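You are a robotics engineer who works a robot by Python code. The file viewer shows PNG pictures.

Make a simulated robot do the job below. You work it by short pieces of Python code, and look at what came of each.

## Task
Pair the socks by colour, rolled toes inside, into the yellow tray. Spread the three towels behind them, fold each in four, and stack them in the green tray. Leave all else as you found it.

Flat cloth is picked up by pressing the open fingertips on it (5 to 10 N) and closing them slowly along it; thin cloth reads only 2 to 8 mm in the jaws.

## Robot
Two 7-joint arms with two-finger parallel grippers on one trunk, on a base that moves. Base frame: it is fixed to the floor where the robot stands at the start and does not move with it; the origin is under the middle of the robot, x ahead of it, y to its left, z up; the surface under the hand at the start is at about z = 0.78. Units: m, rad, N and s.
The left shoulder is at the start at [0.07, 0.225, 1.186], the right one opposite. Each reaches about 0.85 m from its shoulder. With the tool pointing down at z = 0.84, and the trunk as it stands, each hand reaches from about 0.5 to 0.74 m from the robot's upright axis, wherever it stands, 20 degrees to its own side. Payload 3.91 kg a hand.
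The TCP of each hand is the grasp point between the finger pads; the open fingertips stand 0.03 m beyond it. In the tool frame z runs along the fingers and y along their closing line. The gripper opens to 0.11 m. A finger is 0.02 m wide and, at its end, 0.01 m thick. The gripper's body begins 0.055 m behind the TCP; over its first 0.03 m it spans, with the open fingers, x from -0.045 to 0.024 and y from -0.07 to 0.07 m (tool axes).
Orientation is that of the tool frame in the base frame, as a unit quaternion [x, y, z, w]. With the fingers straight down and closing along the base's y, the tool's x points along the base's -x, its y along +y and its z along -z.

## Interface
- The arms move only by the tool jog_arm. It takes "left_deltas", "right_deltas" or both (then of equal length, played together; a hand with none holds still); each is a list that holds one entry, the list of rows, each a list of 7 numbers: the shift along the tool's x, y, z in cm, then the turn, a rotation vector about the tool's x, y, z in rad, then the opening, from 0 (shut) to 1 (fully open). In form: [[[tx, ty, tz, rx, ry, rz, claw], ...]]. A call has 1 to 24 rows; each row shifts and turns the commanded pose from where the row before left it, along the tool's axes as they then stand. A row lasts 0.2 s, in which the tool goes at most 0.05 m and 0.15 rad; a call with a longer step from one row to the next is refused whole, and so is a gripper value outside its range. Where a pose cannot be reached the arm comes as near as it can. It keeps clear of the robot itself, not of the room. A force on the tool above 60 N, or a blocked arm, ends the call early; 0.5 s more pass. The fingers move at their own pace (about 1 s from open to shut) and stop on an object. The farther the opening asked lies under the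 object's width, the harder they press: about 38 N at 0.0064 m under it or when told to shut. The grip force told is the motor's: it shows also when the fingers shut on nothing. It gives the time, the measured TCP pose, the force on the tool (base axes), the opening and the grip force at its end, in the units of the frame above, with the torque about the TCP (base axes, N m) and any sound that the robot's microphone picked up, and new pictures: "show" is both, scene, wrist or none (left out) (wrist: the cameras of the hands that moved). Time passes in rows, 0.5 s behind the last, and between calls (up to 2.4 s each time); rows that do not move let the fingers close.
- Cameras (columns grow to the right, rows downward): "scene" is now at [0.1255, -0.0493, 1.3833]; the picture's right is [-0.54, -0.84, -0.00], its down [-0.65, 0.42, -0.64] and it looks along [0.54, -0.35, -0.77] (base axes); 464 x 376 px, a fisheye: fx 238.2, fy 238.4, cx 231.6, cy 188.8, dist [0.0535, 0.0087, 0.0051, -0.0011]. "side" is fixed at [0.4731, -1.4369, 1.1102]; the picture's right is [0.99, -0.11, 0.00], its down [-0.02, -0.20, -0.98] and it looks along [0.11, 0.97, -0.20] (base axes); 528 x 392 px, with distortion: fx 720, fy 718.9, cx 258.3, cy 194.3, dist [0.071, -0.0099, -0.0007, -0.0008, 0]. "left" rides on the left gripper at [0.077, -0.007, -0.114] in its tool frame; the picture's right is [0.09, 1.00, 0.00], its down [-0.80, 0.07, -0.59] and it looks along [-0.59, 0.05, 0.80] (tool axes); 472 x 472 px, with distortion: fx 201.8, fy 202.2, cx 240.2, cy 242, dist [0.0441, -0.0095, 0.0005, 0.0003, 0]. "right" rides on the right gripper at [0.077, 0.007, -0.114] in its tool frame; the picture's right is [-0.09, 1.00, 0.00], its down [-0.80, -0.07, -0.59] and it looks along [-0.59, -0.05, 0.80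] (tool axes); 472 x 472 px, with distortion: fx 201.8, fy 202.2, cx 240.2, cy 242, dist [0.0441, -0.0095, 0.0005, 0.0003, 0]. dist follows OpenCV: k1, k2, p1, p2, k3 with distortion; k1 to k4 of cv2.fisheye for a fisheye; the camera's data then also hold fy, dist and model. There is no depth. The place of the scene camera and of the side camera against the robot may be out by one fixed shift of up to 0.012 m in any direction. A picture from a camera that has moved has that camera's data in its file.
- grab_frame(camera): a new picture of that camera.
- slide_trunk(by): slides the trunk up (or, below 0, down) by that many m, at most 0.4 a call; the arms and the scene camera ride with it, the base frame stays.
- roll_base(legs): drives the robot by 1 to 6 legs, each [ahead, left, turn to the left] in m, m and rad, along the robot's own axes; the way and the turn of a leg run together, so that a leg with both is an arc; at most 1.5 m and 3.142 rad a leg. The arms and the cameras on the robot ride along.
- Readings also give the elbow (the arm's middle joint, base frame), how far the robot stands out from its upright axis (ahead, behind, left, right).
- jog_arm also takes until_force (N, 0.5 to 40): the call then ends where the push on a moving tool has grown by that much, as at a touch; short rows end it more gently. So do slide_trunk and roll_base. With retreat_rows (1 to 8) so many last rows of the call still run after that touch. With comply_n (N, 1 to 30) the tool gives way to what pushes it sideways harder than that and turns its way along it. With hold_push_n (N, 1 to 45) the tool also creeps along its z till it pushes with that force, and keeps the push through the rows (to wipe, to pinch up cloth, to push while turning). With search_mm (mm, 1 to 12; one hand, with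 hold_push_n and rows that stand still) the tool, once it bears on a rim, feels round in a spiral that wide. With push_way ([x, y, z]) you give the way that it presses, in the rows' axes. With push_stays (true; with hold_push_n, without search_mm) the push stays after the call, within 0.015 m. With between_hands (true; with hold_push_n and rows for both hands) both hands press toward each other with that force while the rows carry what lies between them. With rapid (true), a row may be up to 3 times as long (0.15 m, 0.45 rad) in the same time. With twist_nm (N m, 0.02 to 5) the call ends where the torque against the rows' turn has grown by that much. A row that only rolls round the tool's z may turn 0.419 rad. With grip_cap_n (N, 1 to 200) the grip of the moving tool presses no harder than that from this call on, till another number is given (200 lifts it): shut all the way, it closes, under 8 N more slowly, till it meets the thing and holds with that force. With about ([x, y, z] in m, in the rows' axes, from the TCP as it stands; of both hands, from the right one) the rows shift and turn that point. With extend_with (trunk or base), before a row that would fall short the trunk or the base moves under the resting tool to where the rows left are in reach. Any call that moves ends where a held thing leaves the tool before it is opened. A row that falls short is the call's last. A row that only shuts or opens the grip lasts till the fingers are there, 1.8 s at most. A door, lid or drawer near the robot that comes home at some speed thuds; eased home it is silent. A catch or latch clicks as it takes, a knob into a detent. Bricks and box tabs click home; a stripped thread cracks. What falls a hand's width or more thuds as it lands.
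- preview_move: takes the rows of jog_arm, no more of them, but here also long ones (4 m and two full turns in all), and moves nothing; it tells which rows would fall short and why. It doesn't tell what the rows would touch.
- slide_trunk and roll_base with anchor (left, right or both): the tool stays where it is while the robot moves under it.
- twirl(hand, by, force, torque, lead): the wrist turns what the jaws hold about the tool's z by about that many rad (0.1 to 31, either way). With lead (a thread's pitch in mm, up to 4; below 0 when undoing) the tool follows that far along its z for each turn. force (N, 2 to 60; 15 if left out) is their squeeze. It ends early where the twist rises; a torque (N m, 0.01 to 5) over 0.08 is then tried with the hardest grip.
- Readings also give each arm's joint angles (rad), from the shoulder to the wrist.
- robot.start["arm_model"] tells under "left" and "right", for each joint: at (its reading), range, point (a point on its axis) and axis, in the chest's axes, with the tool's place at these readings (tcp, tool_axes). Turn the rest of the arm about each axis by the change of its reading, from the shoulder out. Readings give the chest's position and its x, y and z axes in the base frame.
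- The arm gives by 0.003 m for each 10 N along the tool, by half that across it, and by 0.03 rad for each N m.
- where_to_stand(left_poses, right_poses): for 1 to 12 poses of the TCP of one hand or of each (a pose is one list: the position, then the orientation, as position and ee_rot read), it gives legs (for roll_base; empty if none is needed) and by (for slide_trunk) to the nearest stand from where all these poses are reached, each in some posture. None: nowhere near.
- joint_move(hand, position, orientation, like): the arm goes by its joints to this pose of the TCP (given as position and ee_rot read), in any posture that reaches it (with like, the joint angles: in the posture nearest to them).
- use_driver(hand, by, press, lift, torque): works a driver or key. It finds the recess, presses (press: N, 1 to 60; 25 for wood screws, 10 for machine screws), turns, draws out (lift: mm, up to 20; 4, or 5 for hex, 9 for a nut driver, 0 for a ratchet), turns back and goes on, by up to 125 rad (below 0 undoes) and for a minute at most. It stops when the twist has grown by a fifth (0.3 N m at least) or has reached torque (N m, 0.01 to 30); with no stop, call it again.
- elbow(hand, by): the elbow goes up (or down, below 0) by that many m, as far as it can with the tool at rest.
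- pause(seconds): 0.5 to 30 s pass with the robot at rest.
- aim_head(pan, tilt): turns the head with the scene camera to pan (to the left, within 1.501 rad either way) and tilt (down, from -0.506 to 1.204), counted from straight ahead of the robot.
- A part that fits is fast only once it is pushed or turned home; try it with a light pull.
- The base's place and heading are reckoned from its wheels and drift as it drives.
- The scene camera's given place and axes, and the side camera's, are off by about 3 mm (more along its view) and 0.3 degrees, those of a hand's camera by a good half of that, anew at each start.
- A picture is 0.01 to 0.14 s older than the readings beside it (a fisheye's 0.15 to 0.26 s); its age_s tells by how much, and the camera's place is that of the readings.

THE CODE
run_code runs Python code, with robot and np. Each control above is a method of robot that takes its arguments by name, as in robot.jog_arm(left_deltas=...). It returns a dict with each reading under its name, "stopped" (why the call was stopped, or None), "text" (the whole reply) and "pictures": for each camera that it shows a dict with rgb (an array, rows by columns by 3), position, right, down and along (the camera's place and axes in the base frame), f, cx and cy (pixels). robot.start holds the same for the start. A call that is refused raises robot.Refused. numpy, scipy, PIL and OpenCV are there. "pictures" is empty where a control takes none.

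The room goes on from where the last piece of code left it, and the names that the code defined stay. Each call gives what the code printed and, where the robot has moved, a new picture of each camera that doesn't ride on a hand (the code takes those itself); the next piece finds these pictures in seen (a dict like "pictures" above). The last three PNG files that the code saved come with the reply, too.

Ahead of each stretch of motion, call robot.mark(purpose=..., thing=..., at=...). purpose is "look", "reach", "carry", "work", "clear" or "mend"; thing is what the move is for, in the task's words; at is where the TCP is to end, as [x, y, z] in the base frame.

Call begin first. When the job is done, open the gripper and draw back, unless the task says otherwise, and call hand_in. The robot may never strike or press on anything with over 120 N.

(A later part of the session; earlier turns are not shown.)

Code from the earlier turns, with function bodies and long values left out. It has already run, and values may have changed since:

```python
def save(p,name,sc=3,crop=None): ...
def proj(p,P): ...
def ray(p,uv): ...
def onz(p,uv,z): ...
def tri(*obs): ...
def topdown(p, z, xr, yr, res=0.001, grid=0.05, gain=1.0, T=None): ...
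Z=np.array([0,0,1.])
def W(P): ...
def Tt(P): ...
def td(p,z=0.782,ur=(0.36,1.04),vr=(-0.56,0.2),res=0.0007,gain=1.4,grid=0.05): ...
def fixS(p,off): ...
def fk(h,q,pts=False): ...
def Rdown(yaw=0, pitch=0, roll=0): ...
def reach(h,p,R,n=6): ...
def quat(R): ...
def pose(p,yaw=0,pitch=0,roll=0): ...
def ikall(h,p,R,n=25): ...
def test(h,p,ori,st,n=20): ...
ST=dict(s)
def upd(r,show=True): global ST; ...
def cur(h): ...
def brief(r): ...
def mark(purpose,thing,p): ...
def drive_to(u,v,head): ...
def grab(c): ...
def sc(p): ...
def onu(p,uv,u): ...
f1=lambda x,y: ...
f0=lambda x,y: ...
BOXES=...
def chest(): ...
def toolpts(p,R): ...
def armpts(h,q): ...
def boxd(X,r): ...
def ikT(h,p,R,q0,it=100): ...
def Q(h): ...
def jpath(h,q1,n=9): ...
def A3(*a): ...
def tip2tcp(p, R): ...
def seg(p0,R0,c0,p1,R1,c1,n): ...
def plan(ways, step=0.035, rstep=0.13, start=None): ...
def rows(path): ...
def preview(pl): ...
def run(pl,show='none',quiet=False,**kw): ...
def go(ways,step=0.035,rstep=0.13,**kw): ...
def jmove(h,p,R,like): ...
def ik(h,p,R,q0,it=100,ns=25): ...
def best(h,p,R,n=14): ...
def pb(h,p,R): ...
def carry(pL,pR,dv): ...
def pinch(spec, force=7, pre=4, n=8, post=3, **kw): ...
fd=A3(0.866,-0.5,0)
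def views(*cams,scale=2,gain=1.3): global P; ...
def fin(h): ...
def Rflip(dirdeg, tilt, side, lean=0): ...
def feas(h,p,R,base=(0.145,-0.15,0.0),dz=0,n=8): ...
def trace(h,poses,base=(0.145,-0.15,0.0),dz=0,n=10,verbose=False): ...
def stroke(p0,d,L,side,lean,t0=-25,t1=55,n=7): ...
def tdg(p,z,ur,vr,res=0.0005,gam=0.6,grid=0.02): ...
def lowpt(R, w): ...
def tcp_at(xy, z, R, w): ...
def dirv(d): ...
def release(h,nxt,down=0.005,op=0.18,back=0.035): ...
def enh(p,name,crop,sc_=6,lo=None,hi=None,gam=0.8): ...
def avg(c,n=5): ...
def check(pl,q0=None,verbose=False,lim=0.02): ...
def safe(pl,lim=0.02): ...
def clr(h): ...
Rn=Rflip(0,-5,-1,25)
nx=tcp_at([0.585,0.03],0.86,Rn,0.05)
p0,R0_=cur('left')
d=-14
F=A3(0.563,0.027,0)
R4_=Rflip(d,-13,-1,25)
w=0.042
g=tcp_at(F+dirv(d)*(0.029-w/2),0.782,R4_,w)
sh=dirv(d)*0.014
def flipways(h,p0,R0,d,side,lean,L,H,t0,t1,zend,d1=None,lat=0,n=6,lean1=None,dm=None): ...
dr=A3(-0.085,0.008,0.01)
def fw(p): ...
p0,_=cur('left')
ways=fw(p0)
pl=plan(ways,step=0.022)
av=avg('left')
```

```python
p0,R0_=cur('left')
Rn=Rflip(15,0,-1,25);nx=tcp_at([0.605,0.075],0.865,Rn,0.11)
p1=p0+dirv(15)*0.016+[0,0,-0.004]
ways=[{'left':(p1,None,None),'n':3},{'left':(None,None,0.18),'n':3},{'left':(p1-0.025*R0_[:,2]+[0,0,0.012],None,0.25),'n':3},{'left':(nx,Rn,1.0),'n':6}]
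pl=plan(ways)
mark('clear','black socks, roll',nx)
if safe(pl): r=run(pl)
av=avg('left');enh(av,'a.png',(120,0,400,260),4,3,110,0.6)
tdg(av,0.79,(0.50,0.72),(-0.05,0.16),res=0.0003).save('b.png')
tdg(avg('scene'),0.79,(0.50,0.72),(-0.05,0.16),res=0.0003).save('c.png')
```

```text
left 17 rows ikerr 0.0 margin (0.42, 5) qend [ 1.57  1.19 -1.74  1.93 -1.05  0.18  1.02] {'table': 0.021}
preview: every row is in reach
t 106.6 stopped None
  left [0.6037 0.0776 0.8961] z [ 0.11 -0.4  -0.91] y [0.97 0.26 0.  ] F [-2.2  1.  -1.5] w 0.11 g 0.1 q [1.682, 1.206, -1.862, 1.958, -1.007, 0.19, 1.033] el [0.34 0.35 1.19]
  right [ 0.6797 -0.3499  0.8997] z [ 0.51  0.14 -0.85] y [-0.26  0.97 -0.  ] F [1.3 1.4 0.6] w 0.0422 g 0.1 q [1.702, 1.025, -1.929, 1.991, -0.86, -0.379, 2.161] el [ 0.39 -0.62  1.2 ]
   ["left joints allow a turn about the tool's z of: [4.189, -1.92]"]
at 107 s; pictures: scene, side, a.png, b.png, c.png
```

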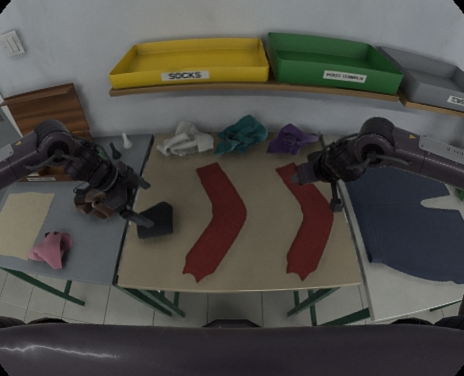

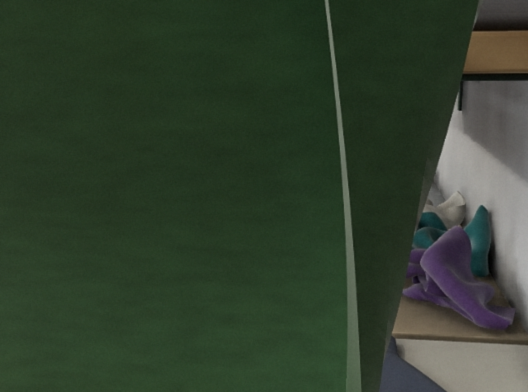

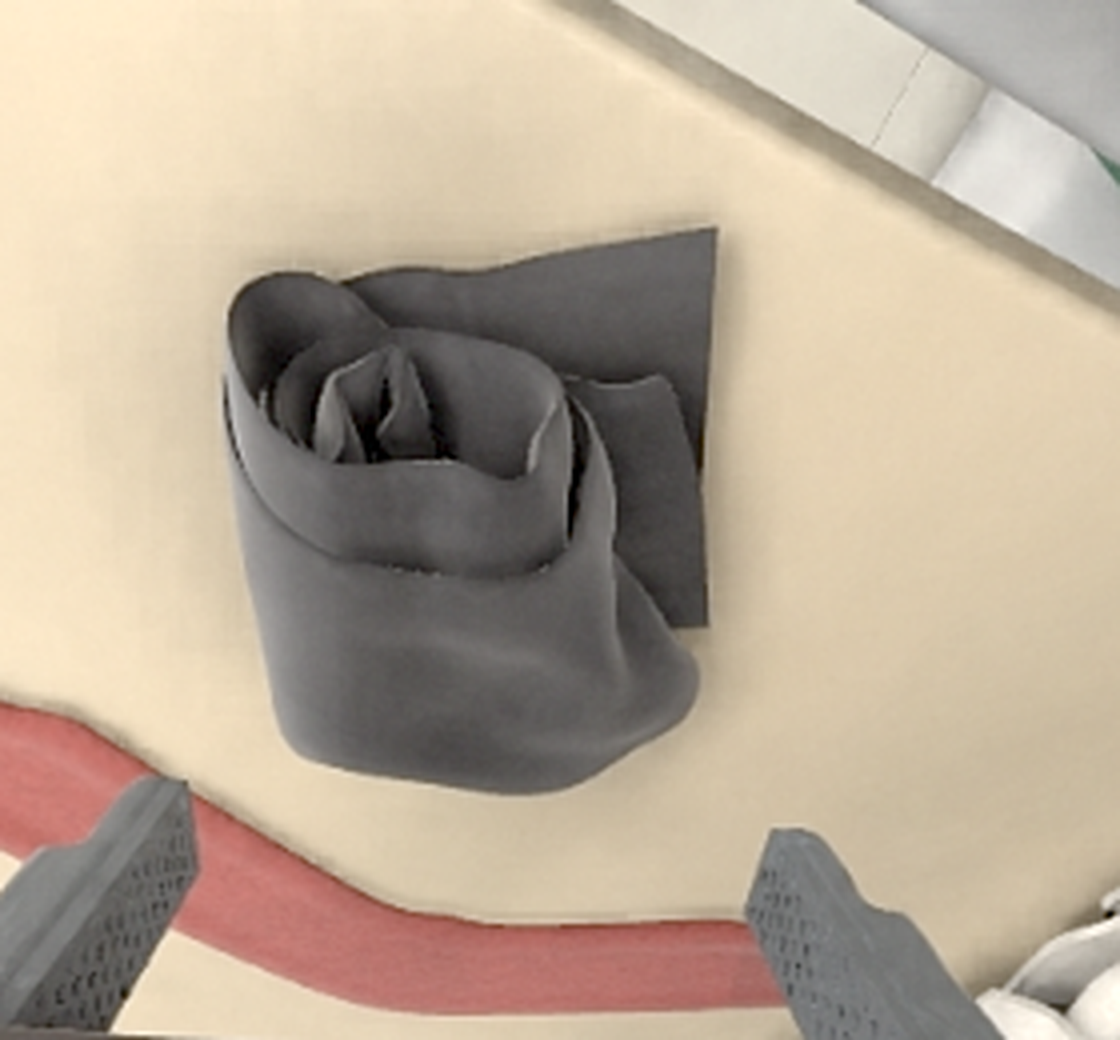

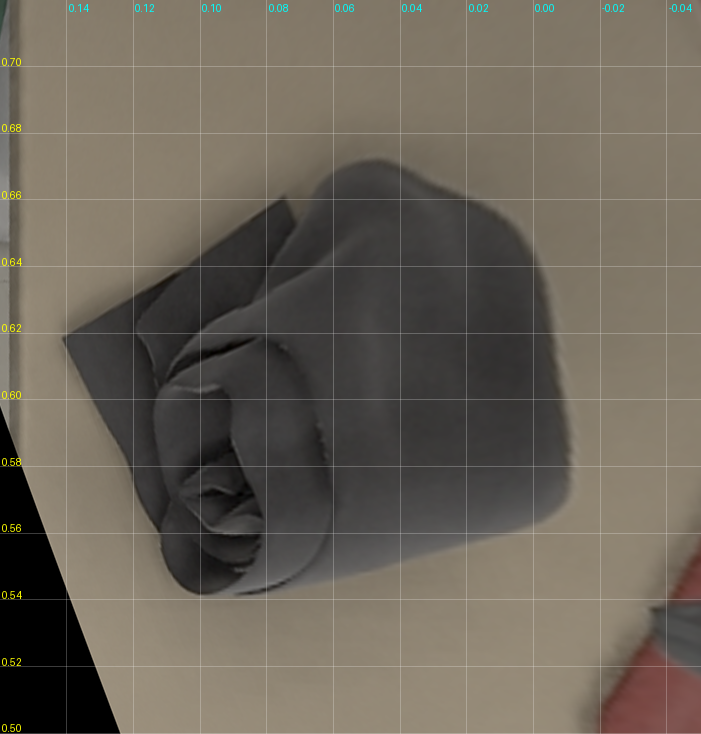

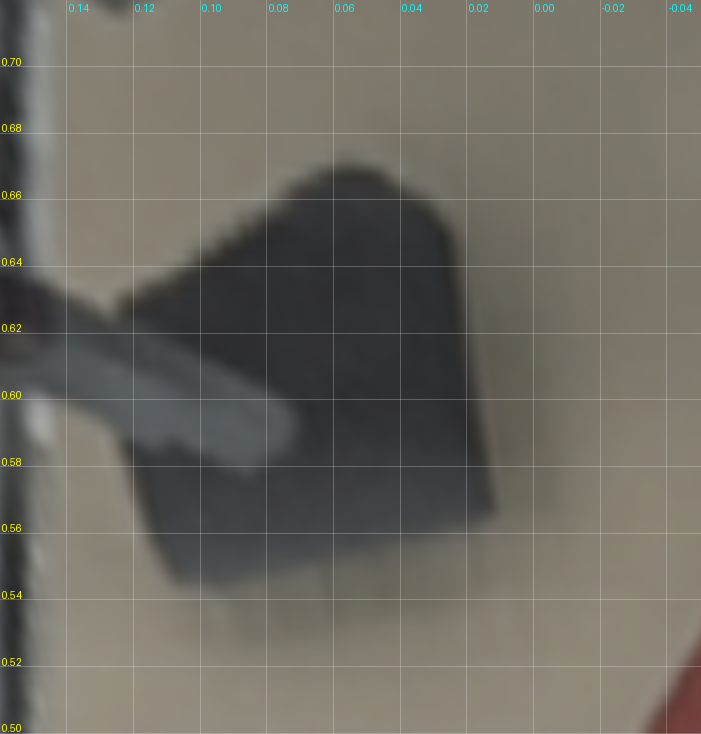

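```python
d=13;F=A3(0.553,0.062,0)
R5_=Rflip(d,-13,-1,25);w=0.044
g=tcp_at(F+dirv(d)*(0.031-w/2),0.782,R5_,w)
ways=[{'left':(g+[0,0,0.04]-dirv(d)*0.006,R5_,w/0.11),'n':4},{'left':(g+[0,0,0.004],None,None),'n':3}]
sh=dirv(d)*0.015
dr=A3(-0.075,-0.012,0.008);R5b=Rflip(-8,-13,-1,25)
def fw(p): return [{'left':(p+dr,R5b,None),'n':4}]+flipways('left',p+dr,R5b,-8,-1,25,0.125,0.055,-13,47,0.817,d1=22,n=10,lean1=33,dm=7)
pl=plan(ways+[{'left':(g+sh,None,0)}]+fw(g+sh));print(pl['left'][-1][0])
if safe(pl):
    mark('reach','black socks, roll',g)
    go(ways,quiet=True)
    mark('work','black socks, roll',g+sh)
    r=pinch({'left':sh},force=7,pre=3,n=7)
    av=avg('left');enh(av,'a.png',(140,30,420,260),4,3,110,0.6)
    if ST['left_gripper_width']>0.004:
        p0,_=cur('left');ways=fw(p0);pl=plan(ways,step=0.022)
        mark('work','black socks, roll',ways[-1]['left'][0])
        if safe(pl): r=run(pl);print(clr('left'))
        av=avg('left');enh(av,'b.png',(120,30,400,280),4,3,110,0.6)
        save(np.clip(255*(avg('scene')['rgb']/255)**0.6,0,255).astype(np.uint8),'c.png',6,(60,130,240,300))
```

```text
[0.63298655 0.08120174 0.83415916]
left 22 rows ikerr 0.0001 margin (0.27, 5) qend [ 1.52  0.7  -2.17  1.09 -0.97  1.2   1.12] {'shelf': 0.043, 'table': 0.026}
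preview: every row is in reach
t 111.0 stopped None
  left [0.5684 0.0685 0.8247] z [ 0.29 -0.37 -0.88] y [0.95 0.22 0.22] F [-2.6  2.6  6.1] w 0.0077 g 16.4 q [1.471, 1.307, -1.946, 2.11, -0.677, -0.157, 0.827] el [0.31 0.36 1.17]
  right [ 0.6791 -0.3503  0.8999] z [ 0.51  0.14 -0.85] y [-0.26  0.97 -0.  ] F [-0.3  1.3 -0.1] w 0.0422 g 0.1 q [1.702, 1.023, -1.929, 1.99, -0.86, -0.377, 2.159] el [ 0.39 -0.62  1.2 ]
   ["left joints allow a turn about the tool's z of: [3.84, -2.094]"]
left 14 rows ikerr 0.0 margin (0.27, 4) qend [ 1.52  0.7  -2.17  1.08 -0.97  1.21  1.12] {'shelf': 0.043, 'table': 0.026}
preview: every row is in reach
t 114.4 stopped None
  left [0.6329 0.082  0.8315] z [-0.36 -0.73 -0.58] y [ 0.63  0.26 -0.73] F [-0.6  1.1 -1.3] w 0.0068 g 12.0 q [1.417, 0.693, -1.967, 0.983, -1.269, 1.11, 0.883] el [0.45 0.25 1.14]
  right [ 0.6791 -0.3501  0.9   ] z [ 0.51  0.14 -0.85] y [-0.26  0.97 -0.  ] F [0.6 0.2 0.7] w 0.0422 g 0.1 q [1.698, 1.025, -1.93, 1.993, -0.855, -0.384, 2.157] el [ 0.39 -0.62  1.2 ]
   ["left joints allow a turn about the tool's z of: [4.712, -2.269]"]
{'shelf': 0.064, 'table': 0.027}
at 114 s; pictures: scene, side, a.png, b.png, c.png
```

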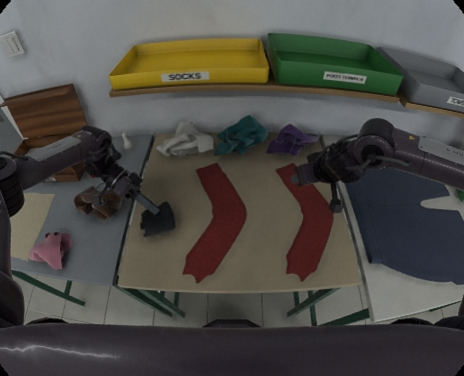

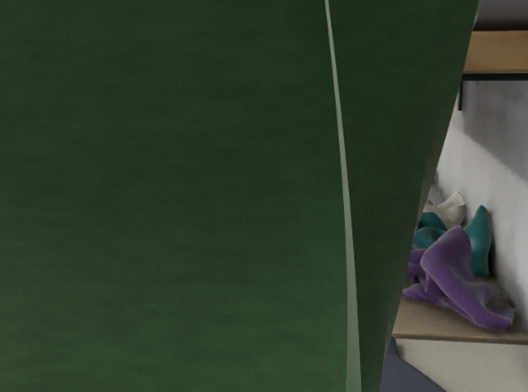

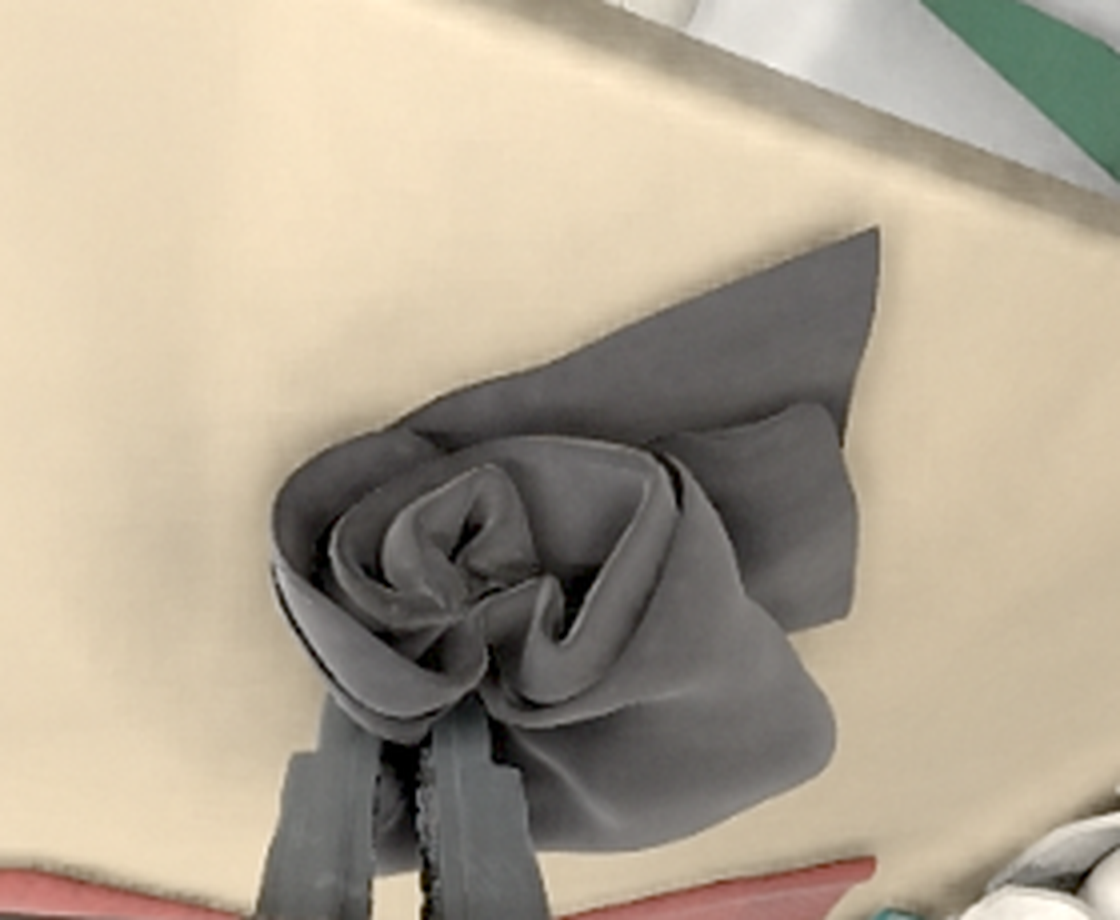

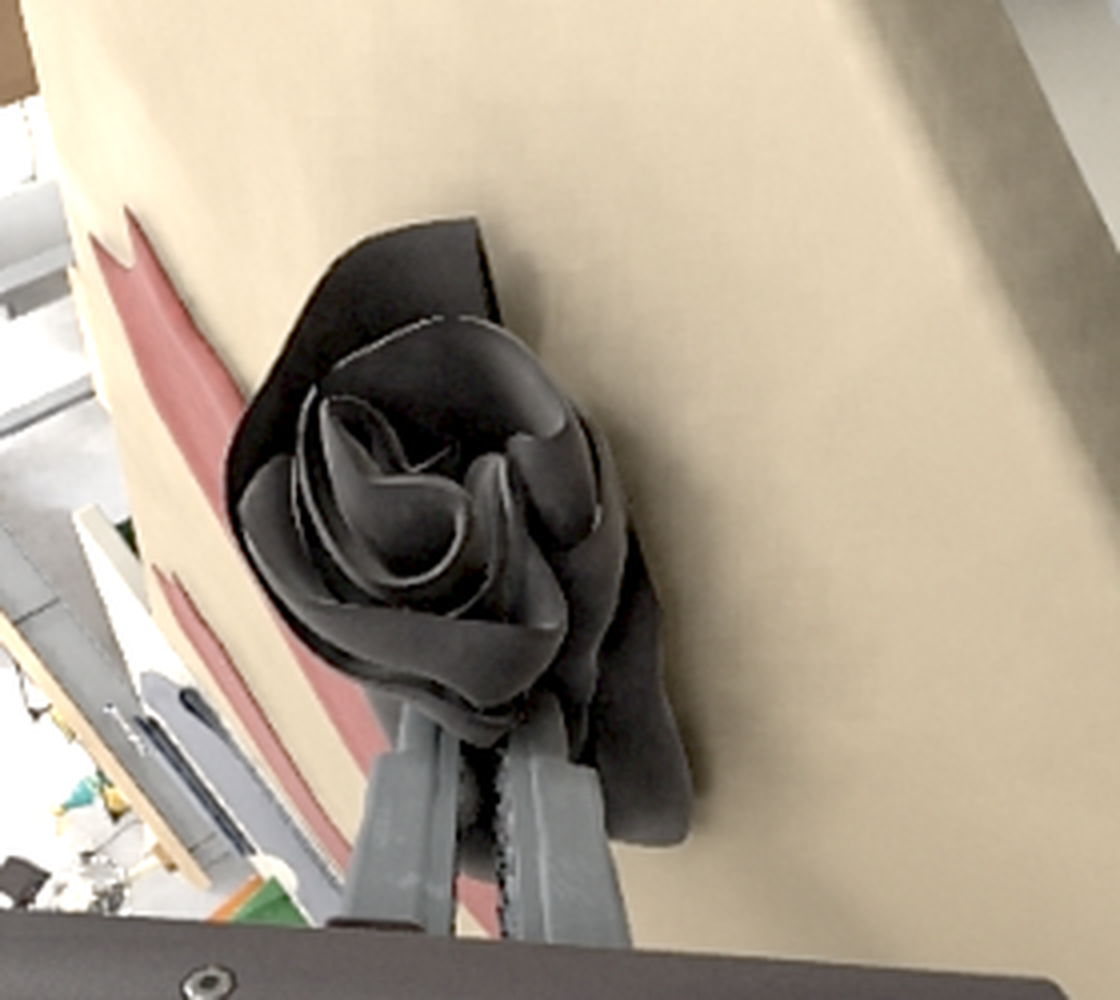

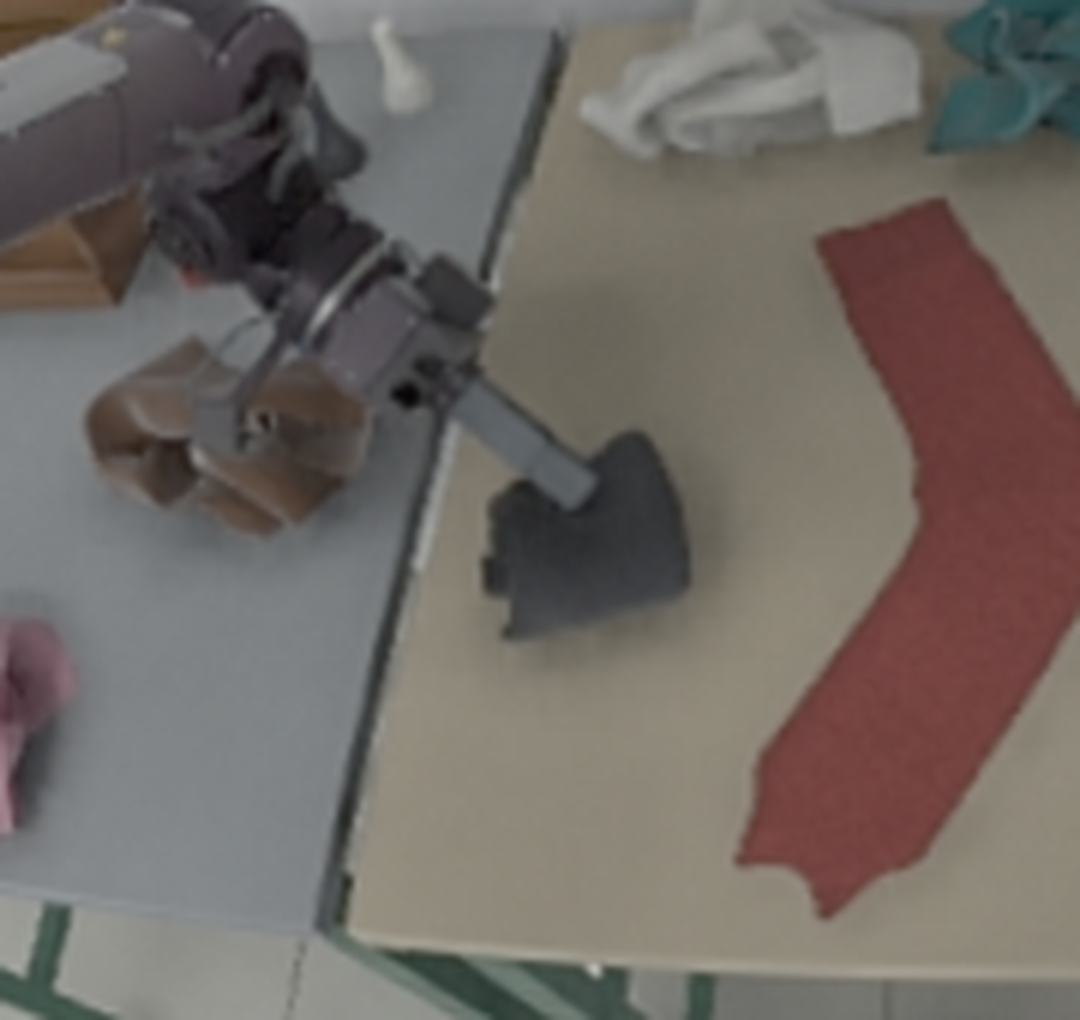

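```python
def tp(tip,R): return np.array(tip,float)-0.03*R[:,2]
Ra=Rflip(35,38,-1,33);Rb=Rflip(65,25,-1,40);Rc_=Rflip(80,25,-1,42);Rd=Rflip(80,42,-1,36)
w_up=[{'left':(tp([0.615,0.05,0.86],Rflip(24,45,-1,33)),Rflip(24,45,-1,33),None),'step':0.02},{'left':(tp([0.60,0.03,0.92],Ra),Ra,None),'step':0.02}]
w_over=[{'left':(tp([0.60,-0.03,1.10],Rb),Rb,None)},{'left':(tp([0.65,-0.10,1.25],Rc_),Rc_,None)},{'left':(tp([0.75,-0.15,1.28],Rc_),Rc_,None)},{'left':(tp([0.85,-0.16,1.26],Rc_),Rc_,None)}]
w_down=[{'left':(tp([0.85,-0.14,1.21],Rflip(80,34,-1,38)),Rflip(80,34,-1,38),None)},{'left':(tp([0.85,-0.10,1.165],Rd),Rd,None)}]
BOXES['yfloor']=([0.755,-0.237,1.12],[0.96,0.128,1.131])
pl=plan(w_up+w_over+w_down,step=0.045);check(pl,verbose=True);preview(pl)
```

```text
[0.63  0.079 0.847] [ 1.48  0.74 -2.02  1.11 -1.13  1.11  1.04] 0.0001 table 0.039
[0.627 0.075 0.862] [ 1.56  0.8  -2.07  1.23 -1.02  1.1   1.17] 0.0 shelf 0.056
[0.625 0.072 0.878] [ 1.6   0.85 -2.06  1.3  -1.    1.07  1.22] 0.0 shelf 0.055
[0.619 0.067 0.893] [ 1.6   0.94 -1.98  1.42 -0.99  0.97  1.31] 0.0 shelf 0.067
[0.614 0.062 0.909] [ 1.6   1.02 -1.9   1.54 -0.98  0.88  1.39] 0.0 shelf 0.082
[0.609 0.057 0.924] [ 1.59  1.1  -1.83  1.64 -0.97  0.8   1.47] 0.0 shelf 0.082
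[0.603 0.052 0.94 ] [ 1.57  1.16 -1.76  1.74 -0.97  0.73  1.55] 0.0 shelf 0.087
[0.6   0.039 0.976] [ 1.56  1.25 -1.63  1.9  -0.94  0.6   1.73] 0.0 shelf 0.099
[0.597 0.026 1.012] [ 1.56  1.32 -1.51  2.04 -0.93  0.48  1.92] 0.0 shelf 0.092
[0.593 0.013 1.048] [ 1.57  1.34 -1.4   2.16 -0.94  0.37  2.1 ] 0.0 shelf 0.098
[0.59  0.    1.085] [ 1.61  1.33 -1.3   2.25 -1.    0.26  2.3 ] 0.0 shelf 0.108
[ 0.587 -0.013  1.121] [ 1.7   1.27 -1.23  2.32 -1.09  0.17  2.5 ] 0.0 shelf 0.126
[ 0.598 -0.032  1.158] [ 1.87  1.15 -1.29  2.26 -1.14  0.16  2.66] 0.0 yfront 0.128
[ 0.609 -0.05   1.196] [ 2.05  1.03 -1.38  2.19 -1.17  0.16  2.79] 0.0 yfront 0.136
[ 0.621 -0.069  1.233] [ 2.14  0.9  -1.38  2.09 -1.24  0.15  2.88] 0.0 yfront 0.154
[ 0.632 -0.087  1.27 ] [ 2.2   0.76 -1.36  1.96 -1.32  0.14  2.95] 0.0001 yfront 0.178
[ 0.665 -0.104  1.28 ] [ 2.22  0.67 -1.43  1.81 -1.27  0.14  2.89] 0.0 yfront 0.169
[ 0.699 -0.121  1.29 ] [ 2.23  0.57 -1.5   1.65 -1.23  0.16  2.83] 0.0 yfront 0.153
[ 0.732 -0.137  1.3  ] [ 2.24  0.46 -1.54  1.47 -1.19  0.18  2.76] 0.0 yfront 0.143
[ 0.765 -0.141  1.294] [ 2.2   0.4  -1.58  1.34 -1.15  0.19  2.69] 0.0 yfront 0.125
[ 0.799 -0.144  1.287] [ 2.17  0.33 -1.61  1.18 -1.12  0.21  2.61] 0.0 yfront 0.115
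[ 0.832 -0.147  1.28 ] [ 2.14  0.24 -1.64  1.   -1.09  0.24  2.52] 0.0 yfront 0.111
[ 0.833 -0.136  1.255] [ 2.05  0.33 -1.58  1.07 -1.07  0.23  2.52] 0.0 yfront 0.083
[ 0.834 -0.124  1.23 ] [ 1.97  0.4  -1.52  1.12 -1.04  0.23  2.51] 0.0 yfront 0.058
[ 0.835 -0.102  1.206] [ 1.88  0.49 -1.46  1.18 -1.01  0.24  2.49] 0.0 yfront 0.038
[ 0.835 -0.081  1.183] [ 1.79  0.57 -1.41  1.22 -0.98  0.26  2.46] 0.0 yfront 0.021
left 26 rows ikerr 0.0001 margin (0.05, 7) qend [ 1.79  0.57 -1.41  1.22 -0.98  0.26  2.46] {'shelf': 0.031, 'table': 0.039, 'yfront': 0.021, 'yfloor': 0.028}
preview: every row is in reach
at 114 s; pictures: scene, side
```

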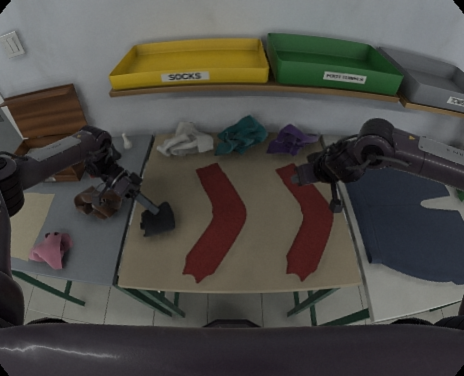

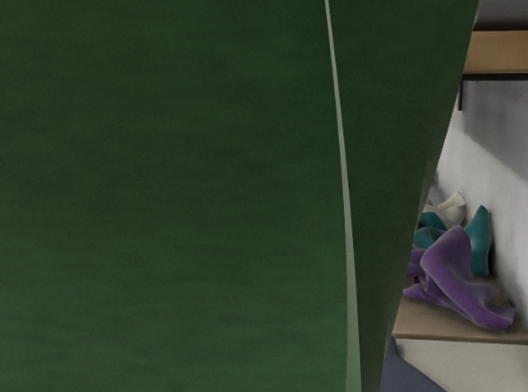

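```python
mark('carry','black socks, roll',w_down[-1]['left'][0])
pl=plan(w_up)
if safe(pl): r=run(pl)
av=avg('left');enh(av,'a.png',(120,30,400,280),4,3,110,0.6)
save(np.clip(255*(avg('scene')['rgb']/255)**0.6,0,255).astype(np.uint8),'b.png',6,(60,130,240,300))
```

```text
left 7 rows ikerr 0.0001 margin (0.33, 5) qend [ 1.57  1.16 -1.76  1.74 -0.97  0.73  1.55] {'table': 0.039}
preview: every row is in reach
t 116.3 stopped None
  left [0.6023 0.052  0.9389] z [-0.11 -0.74 -0.66] y [ 0.64  0.45 -0.62] F [-1.4  1.6 -3.4] w 0.0068 g 12.4 q [1.44, 1.183, -1.578, 1.744, -1.045, 0.693, 1.508] el [0.35 0.35 1.17]
  right [ 0.6793 -0.3499  0.9   ] z [ 0.51  0.14 -0.85] y [-0.26  0.97 -0.  ] F [1.6 0.2 0.3] w 0.0422 g 0.0 q [1.7, 1.025, -1.93, 1.991, -0.857, -0.38, 2.157] el [ 0.39 -0.62  1.2 ]
   ["left joints allow a turn about the tool's z of: [4.712, -1.571]"]
at 117 s; pictures: scene, side, a.png, b.png
```

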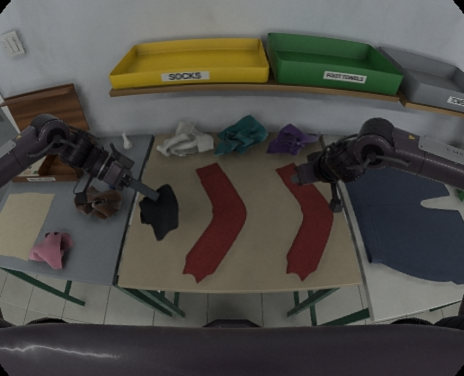

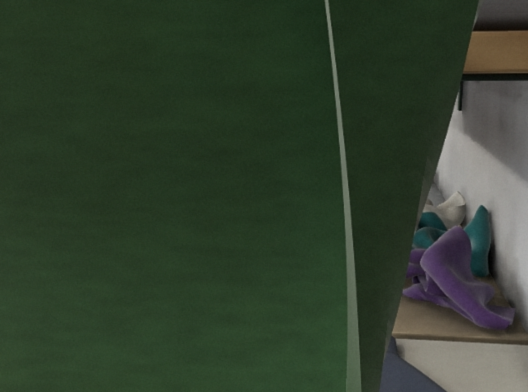

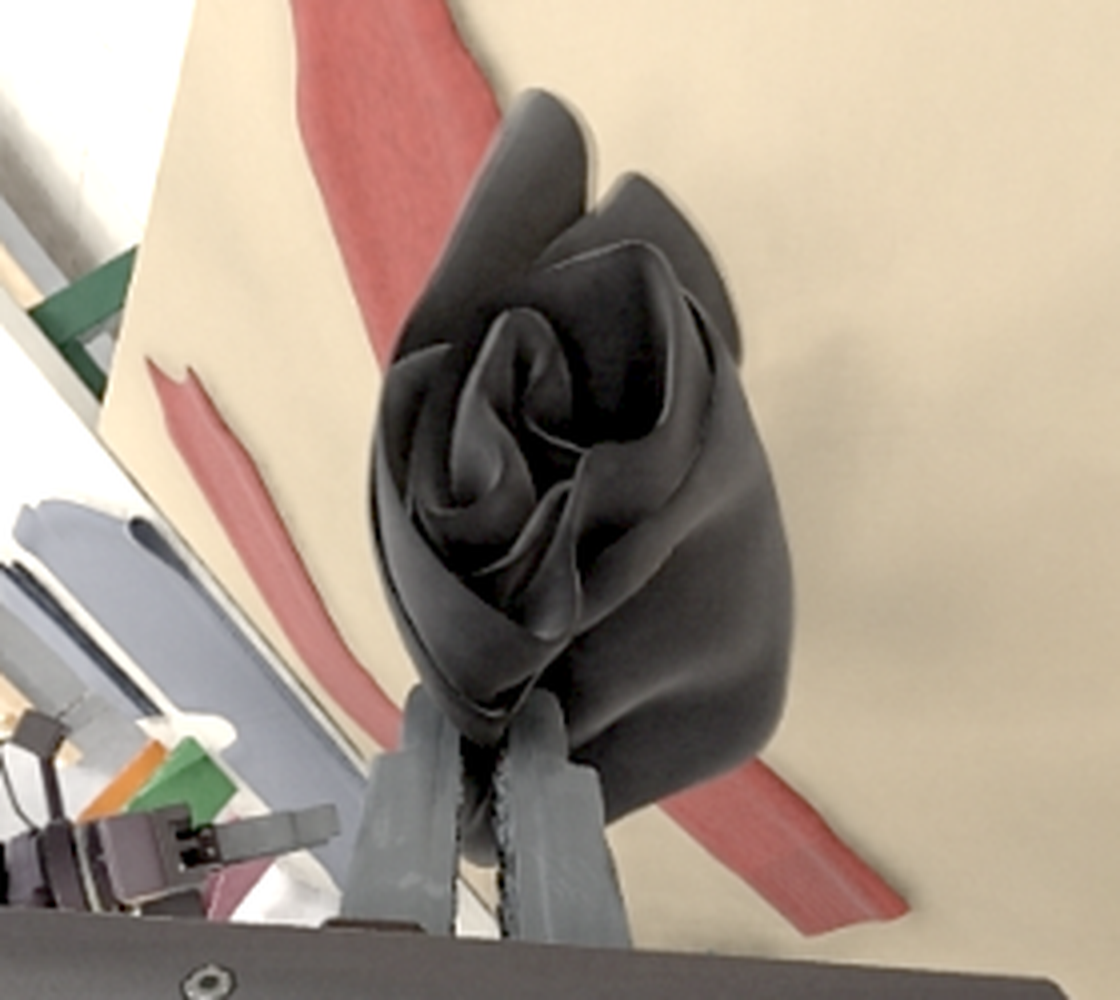

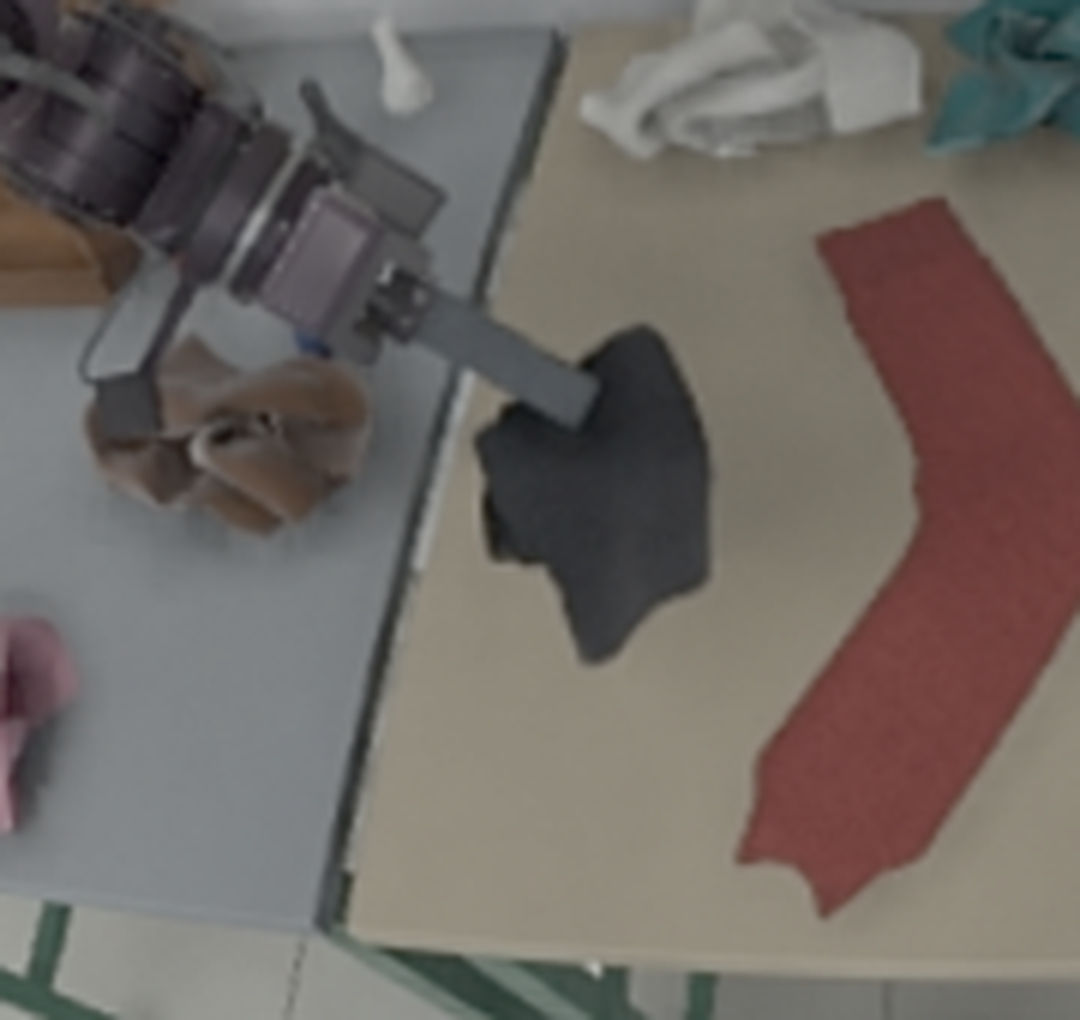

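```python
Re=Rflip(82,15,-1,42)
w_over=[{'left':(tp([0.60,-0.02,1.10],Rb),Rb,None)},{'left':(tp([0.645,-0.08,1.26],Rc_),Rc_,None)},{'left':(tp([0.75,-0.11,1.30],Rc_),Rc_,None)},{'left':(tp([0.82,-0.115,1.29],Rc_),Rc_,None)},{'left':(tp([0.85,-0.115,1.265],Rc_),Rc_,None)}]
pl=plan(w_over,step=0.035)
if safe(pl): r=run(pl)
av=avg('left');enh(av,'a.png',(60,0,420,280),3,3,140,0.6)
save(np.clip(255*(avg('scene')['rgb']/255)**0.6,0,255).astype(np.uint8),'b.png',5,(100,0,320,130))
```

```text
left 21 rows ikerr 0.0 margin (0.08, 7) qend [ 2.17  0.34 -1.68  1.06 -1.08  0.3   2.49] {}
preview: every row is in reach
t 122.6 stopped None
  left [ 0.8319 -0.1019  1.286 ] z [ 0.61 -0.43 -0.67] y [ 0.16  0.89 -0.42] F [-1.6  0.  -2.3] w 0.0065 g 11.8 q [2.147, 0.377, -1.606, 1.086, -1.129, 0.243, 2.461] el [0.46 0.17 1.34]
  right [ 0.6796 -0.3509  0.8996] z [ 0.51  0.14 -0.85] y [-0.26  0.97 -0.  ] F [-0.1  1.5  0.8] w 0.0422 g 0.1 q [1.698, 1.025, -1.93, 1.993, -0.855, -0.384, 2.157] el [ 0.39 -0.62  1.2 ]
   ["left joints allow a turn about the tool's z of: [6.109, -0.698]"]
at 123 s; pictures: scene, side, a.png, b.png
```

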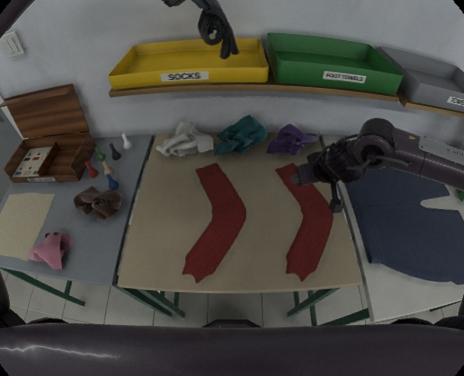

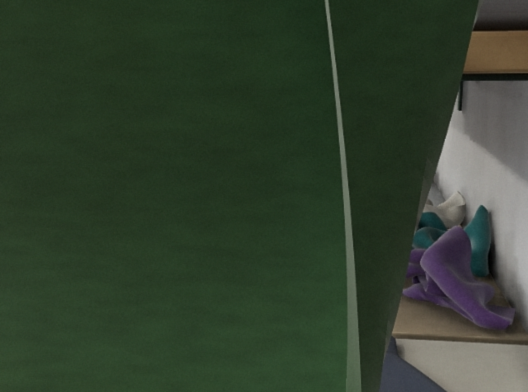

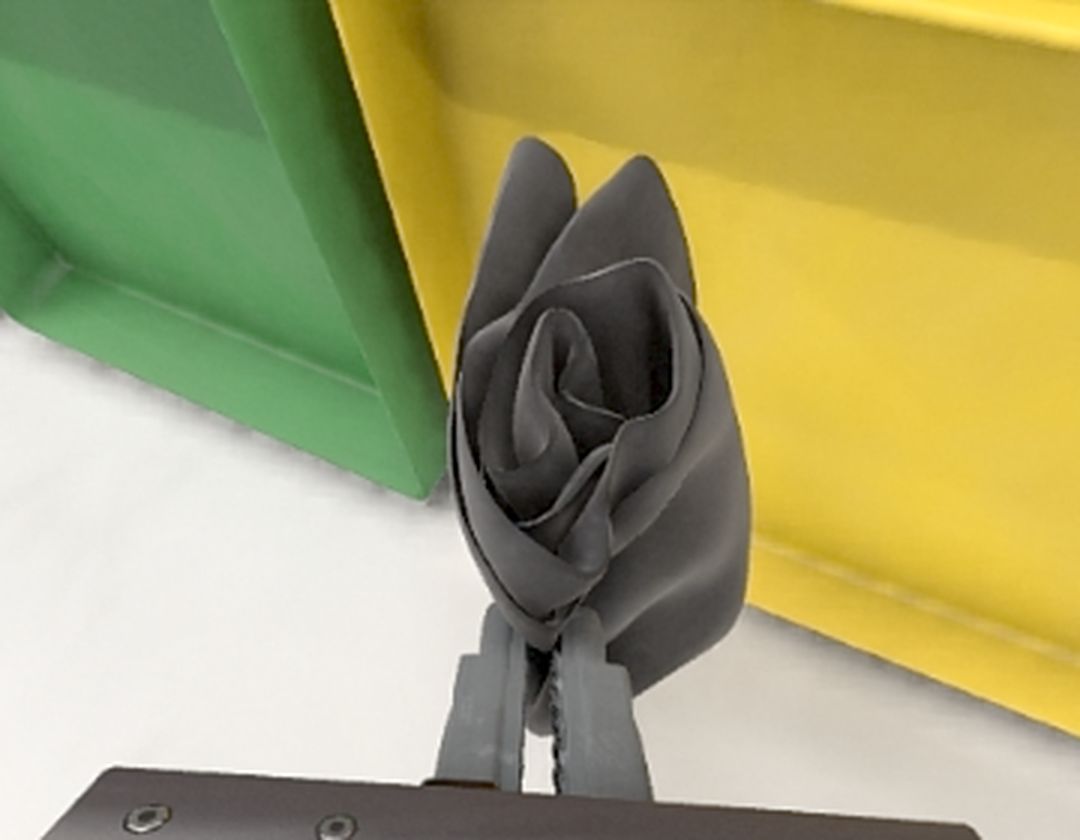

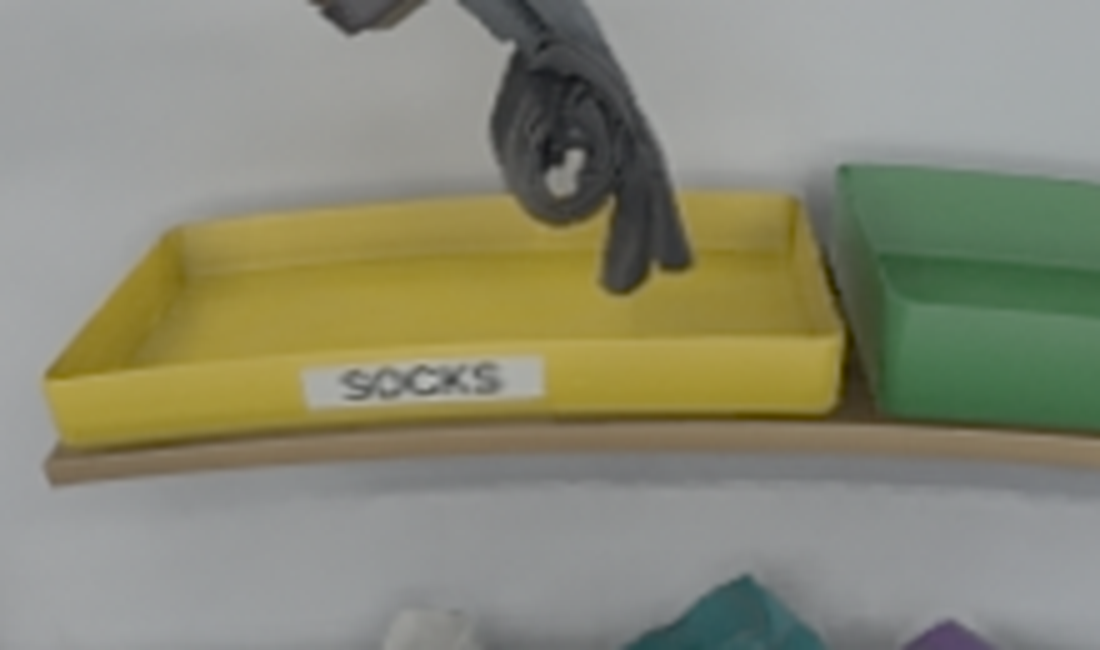

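```python
Sx=avg('scene');print(onu(Sx,[[100+622/5,292/5],[100+680/5,268/5],[100+560/5,225/5]],0.845).round(3))
print(tri((Sx,[100+622/5,292/5]),(av,[60+642/3,157/3])),tri((Sx,[100+680/5,268/5]),(av,[60+528/3,138/3])))
print(Tt(tri((Sx,[100+622/5,292/5]),(av,[60+642/3,157/3]))[0]),Tt(tri((Sx,[100+680/5,268/5]),(av,[60+528/3,138/3]))[0]))
ways=[]
for v,z,t,ln in ((-0.115,1.243,18,40),(-0.135,1.228,10,38),(-0.16,1.212,5,36),(-0.165,1.198,10,34),(-0.145,1.188,25,33),(-0.118,1.176,40,32)):
    R=Rflip(82,t,-1,ln);ways.append({'left':(tp([0.853,v,z],R),R,None)})
pl=plan(ways,step=0.015,rstep=0.1)
if safe(pl): r=run(pl);print(clr('left'))
av=avg('left');enh(av,'a.png',(60,0,420,280),3,3,140,0.6)
save(np.clip(255*(avg('scene')['rgb']/255)**0.6,0,255).astype(np.uint8),'b.png',5,(100,0,320,130))
```

```text
[[ 0.845 -0.138  1.149]
 [ 0.845 -0.166  1.161]
 [ 0.845 -0.109  1.184]]
(array([ 0.75315198, -0.31889386,  1.164513  ]), [0.000339660526078536, 0.000339660526078518]) (array([ 0.74256456, -0.34192355,  1.17693229]), [0.0019800209321859837, 0.0019800209321861398])
[ 0.80607257 -0.13848542  1.164513  ] [ 0.80102372 -0.16332429  1.17693229]
left 14 rows ikerr 0.0 margin (0.32, 5) qend [ 1.89  0.47 -1.51  1.1  -1.01  0.35  2.49] {'shelf': 0.048, 'yfront': 0.038, 'yfloor': 0.045}
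preview: every row is in reach
t 125.8 stopped None
  left [ 0.8392 -0.0989  1.1954] z [ 0.45 -0.61 -0.65] y [ 0.1   0.76 -0.64] F [-1.8  1.3 -0.9] w 0.0065 g 11.3 q [1.89, 0.489, -1.492, 1.133, -1.023, 0.335, 2.498] el [0.48 0.2  1.28]
  right [ 0.6796 -0.3504  0.8997] z [ 0.51  0.14 -0.85] y [-0.26  0.97 -0.  ] F [-0.2  0.3  0.3] w 0.0422 g 0.0 q [1.698, 1.026, -1.93, 1.995, -0.855, -0.384, 2.157] el [ 0.39 -0.62  1.2 ]
   ["left joints allow a turn about the tool's z of: [6.283, -0.698]"]
{'shelf': 0.054, 'yfront': 0.036, 'yfloor': 0.051}
at 126 s; pictures: scene, side, a.png, b.png
```

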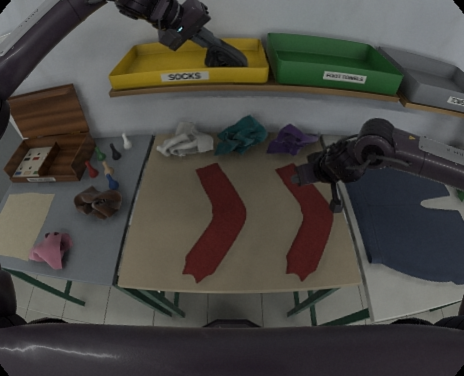

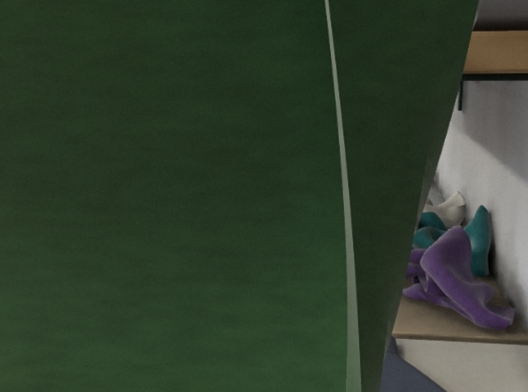

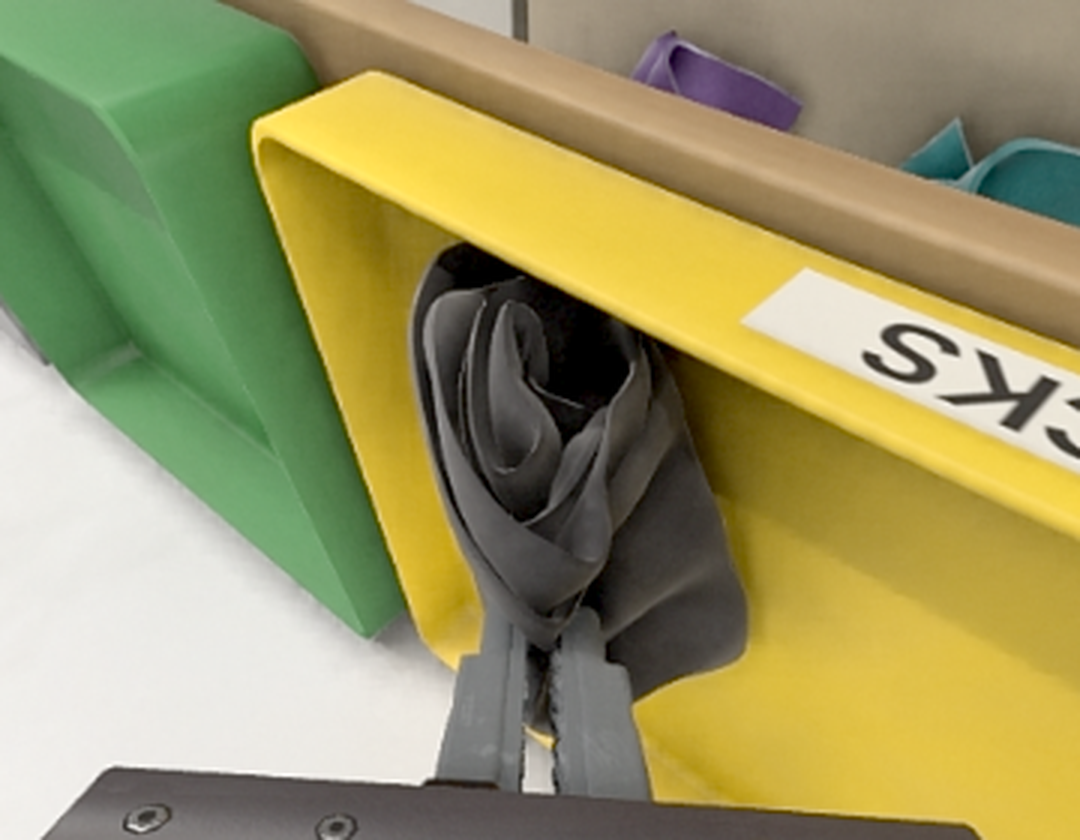

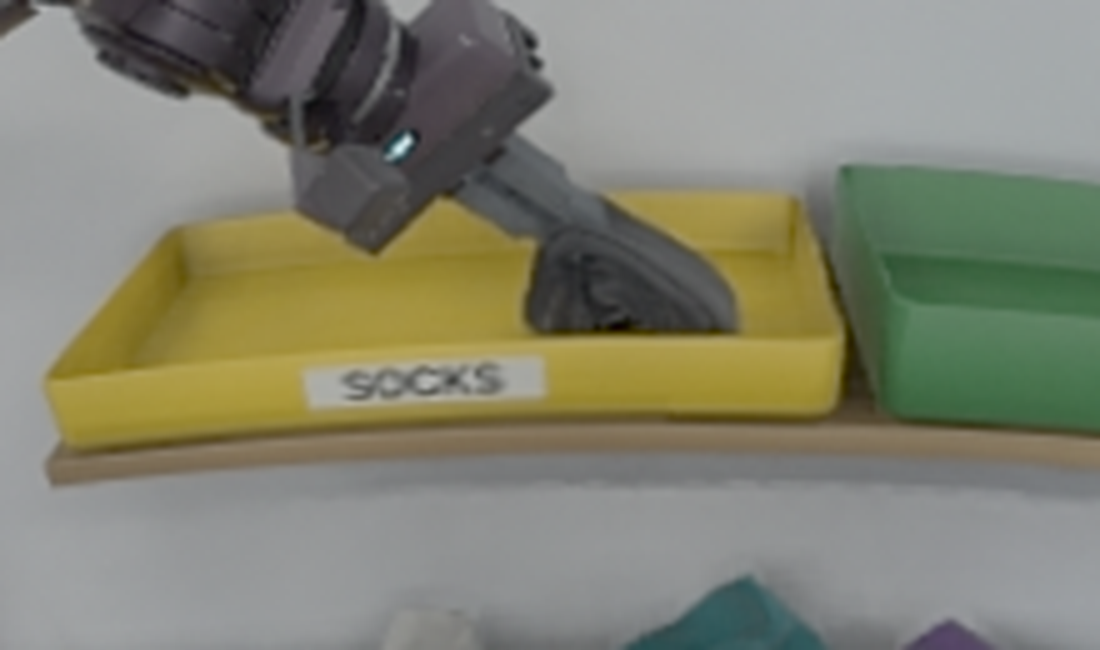

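```python
R=Rflip(82,44,-1,32);p1=tp([0.853,-0.103,1.166],R)
ways=[{'left':(p1,R,None),'n':3},{'left':(None,None,0.2),'n':3}]
pl=plan(ways)
if safe(pl): r=run(pl,quiet=True)
Rx=Rflip(75,15,-1,35)
ways=[{'left':(p1-0.035*R[:,2]+[0,0,0.008],None,0.25),'n':3},{'left':([0.78,-0.09,1.27],Rx,0.35)}]
mark('clear','black socks, roll',[0.78,-0.09,1.27])
pl=plan(ways)
if safe(pl): r=run(pl)
av=avg('left');enh(av,'a.png',(60,0,420,280),3,3,140,0.6)
save(np.clip(255*(avg('scene')['rgb']/255)**0.6,0,255).astype(np.uint8),'b.png',5,(100,0,320,130))
RLt=Rdown(-115,28)
toeR2=A3(0.441,0.089-0.402,0.783)+fd*0.036;cuffR2=A3(0.789,-0.2145-0.134,0.783)
pL=tip2tcp(toeR2,RLt);RRc=Rdown(18,32);pR=tip2tcp(cuffR2,RRc)
pb('left',pL,RLt)
ways=[{'left':([0.63,-0.11,1.23],Rdown(-45,32),0.38)},{'left':([0.54,-0.22,1.02],Rdown(-90,30),0.38)},{'left':(pL+[0,0.02,0.05],RLt,0.38)},{'left':(pL,None,None)}]
pl=plan(ways,step=0.045);safe(pl)
```

```text
left 6 rows ikerr 0.0 margin (0.45, 5) qend [ 1.8   0.53 -1.42  1.14 -1.    0.33  2.47] {'shelf': 0.032, 'yfront': 0.026, 'yfloor': 0.029}
preview: every row is in reach
left 7 rows ikerr 0.0 margin (0.35, 5) qend [ 2.34  0.37 -1.88  1.23 -1.11  0.49  2.45] {'shelf': 0.042, 'yfront': 0.029, 'yfloor': 0.039}
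preview: every row is in reach
t 129.4 stopped None
  left [ 0.7787 -0.0913  1.2708] z [ 0.5  -0.36 -0.79] y [ 0.25  0.93 -0.26] F [-1.   0.9 -0.9] w 0.0384 g 0.1 q [2.234, 0.405, -1.665, 1.203, -1.272, 0.351, 2.354] el [0.44 0.18 1.36]
  right [ 0.6792 -0.3518  0.8996] z [ 0.51  0.14 -0.85] y [-0.26  0.97 -0.  ] F [1.3 1.9 1. ] w 0.0422 g 0.1 q [1.698, 1.025, -1.93, 1.993, -0.857, -0.382, 2.157] el [ 0.39 -0.62  1.2 ]
   ["left joints allow a turn about the tool's z of: [5.934, -0.698]"]
   left [ 0.47 -0.33  0.81] 0.43 [ 1.27  0.02 -1.71  1.52 -0.99 -0.03  0.99] el [0.5  0.07 1.1 ]
left 19 rows ikerr 0.0001 margin (0.31, 5) qend [ 1.37  0.01 -1.82  1.54 -0.88  0.04  1.07] {}
preview: every row is in reach
at 129 s; pictures: scene, side, a.png, b.png
```

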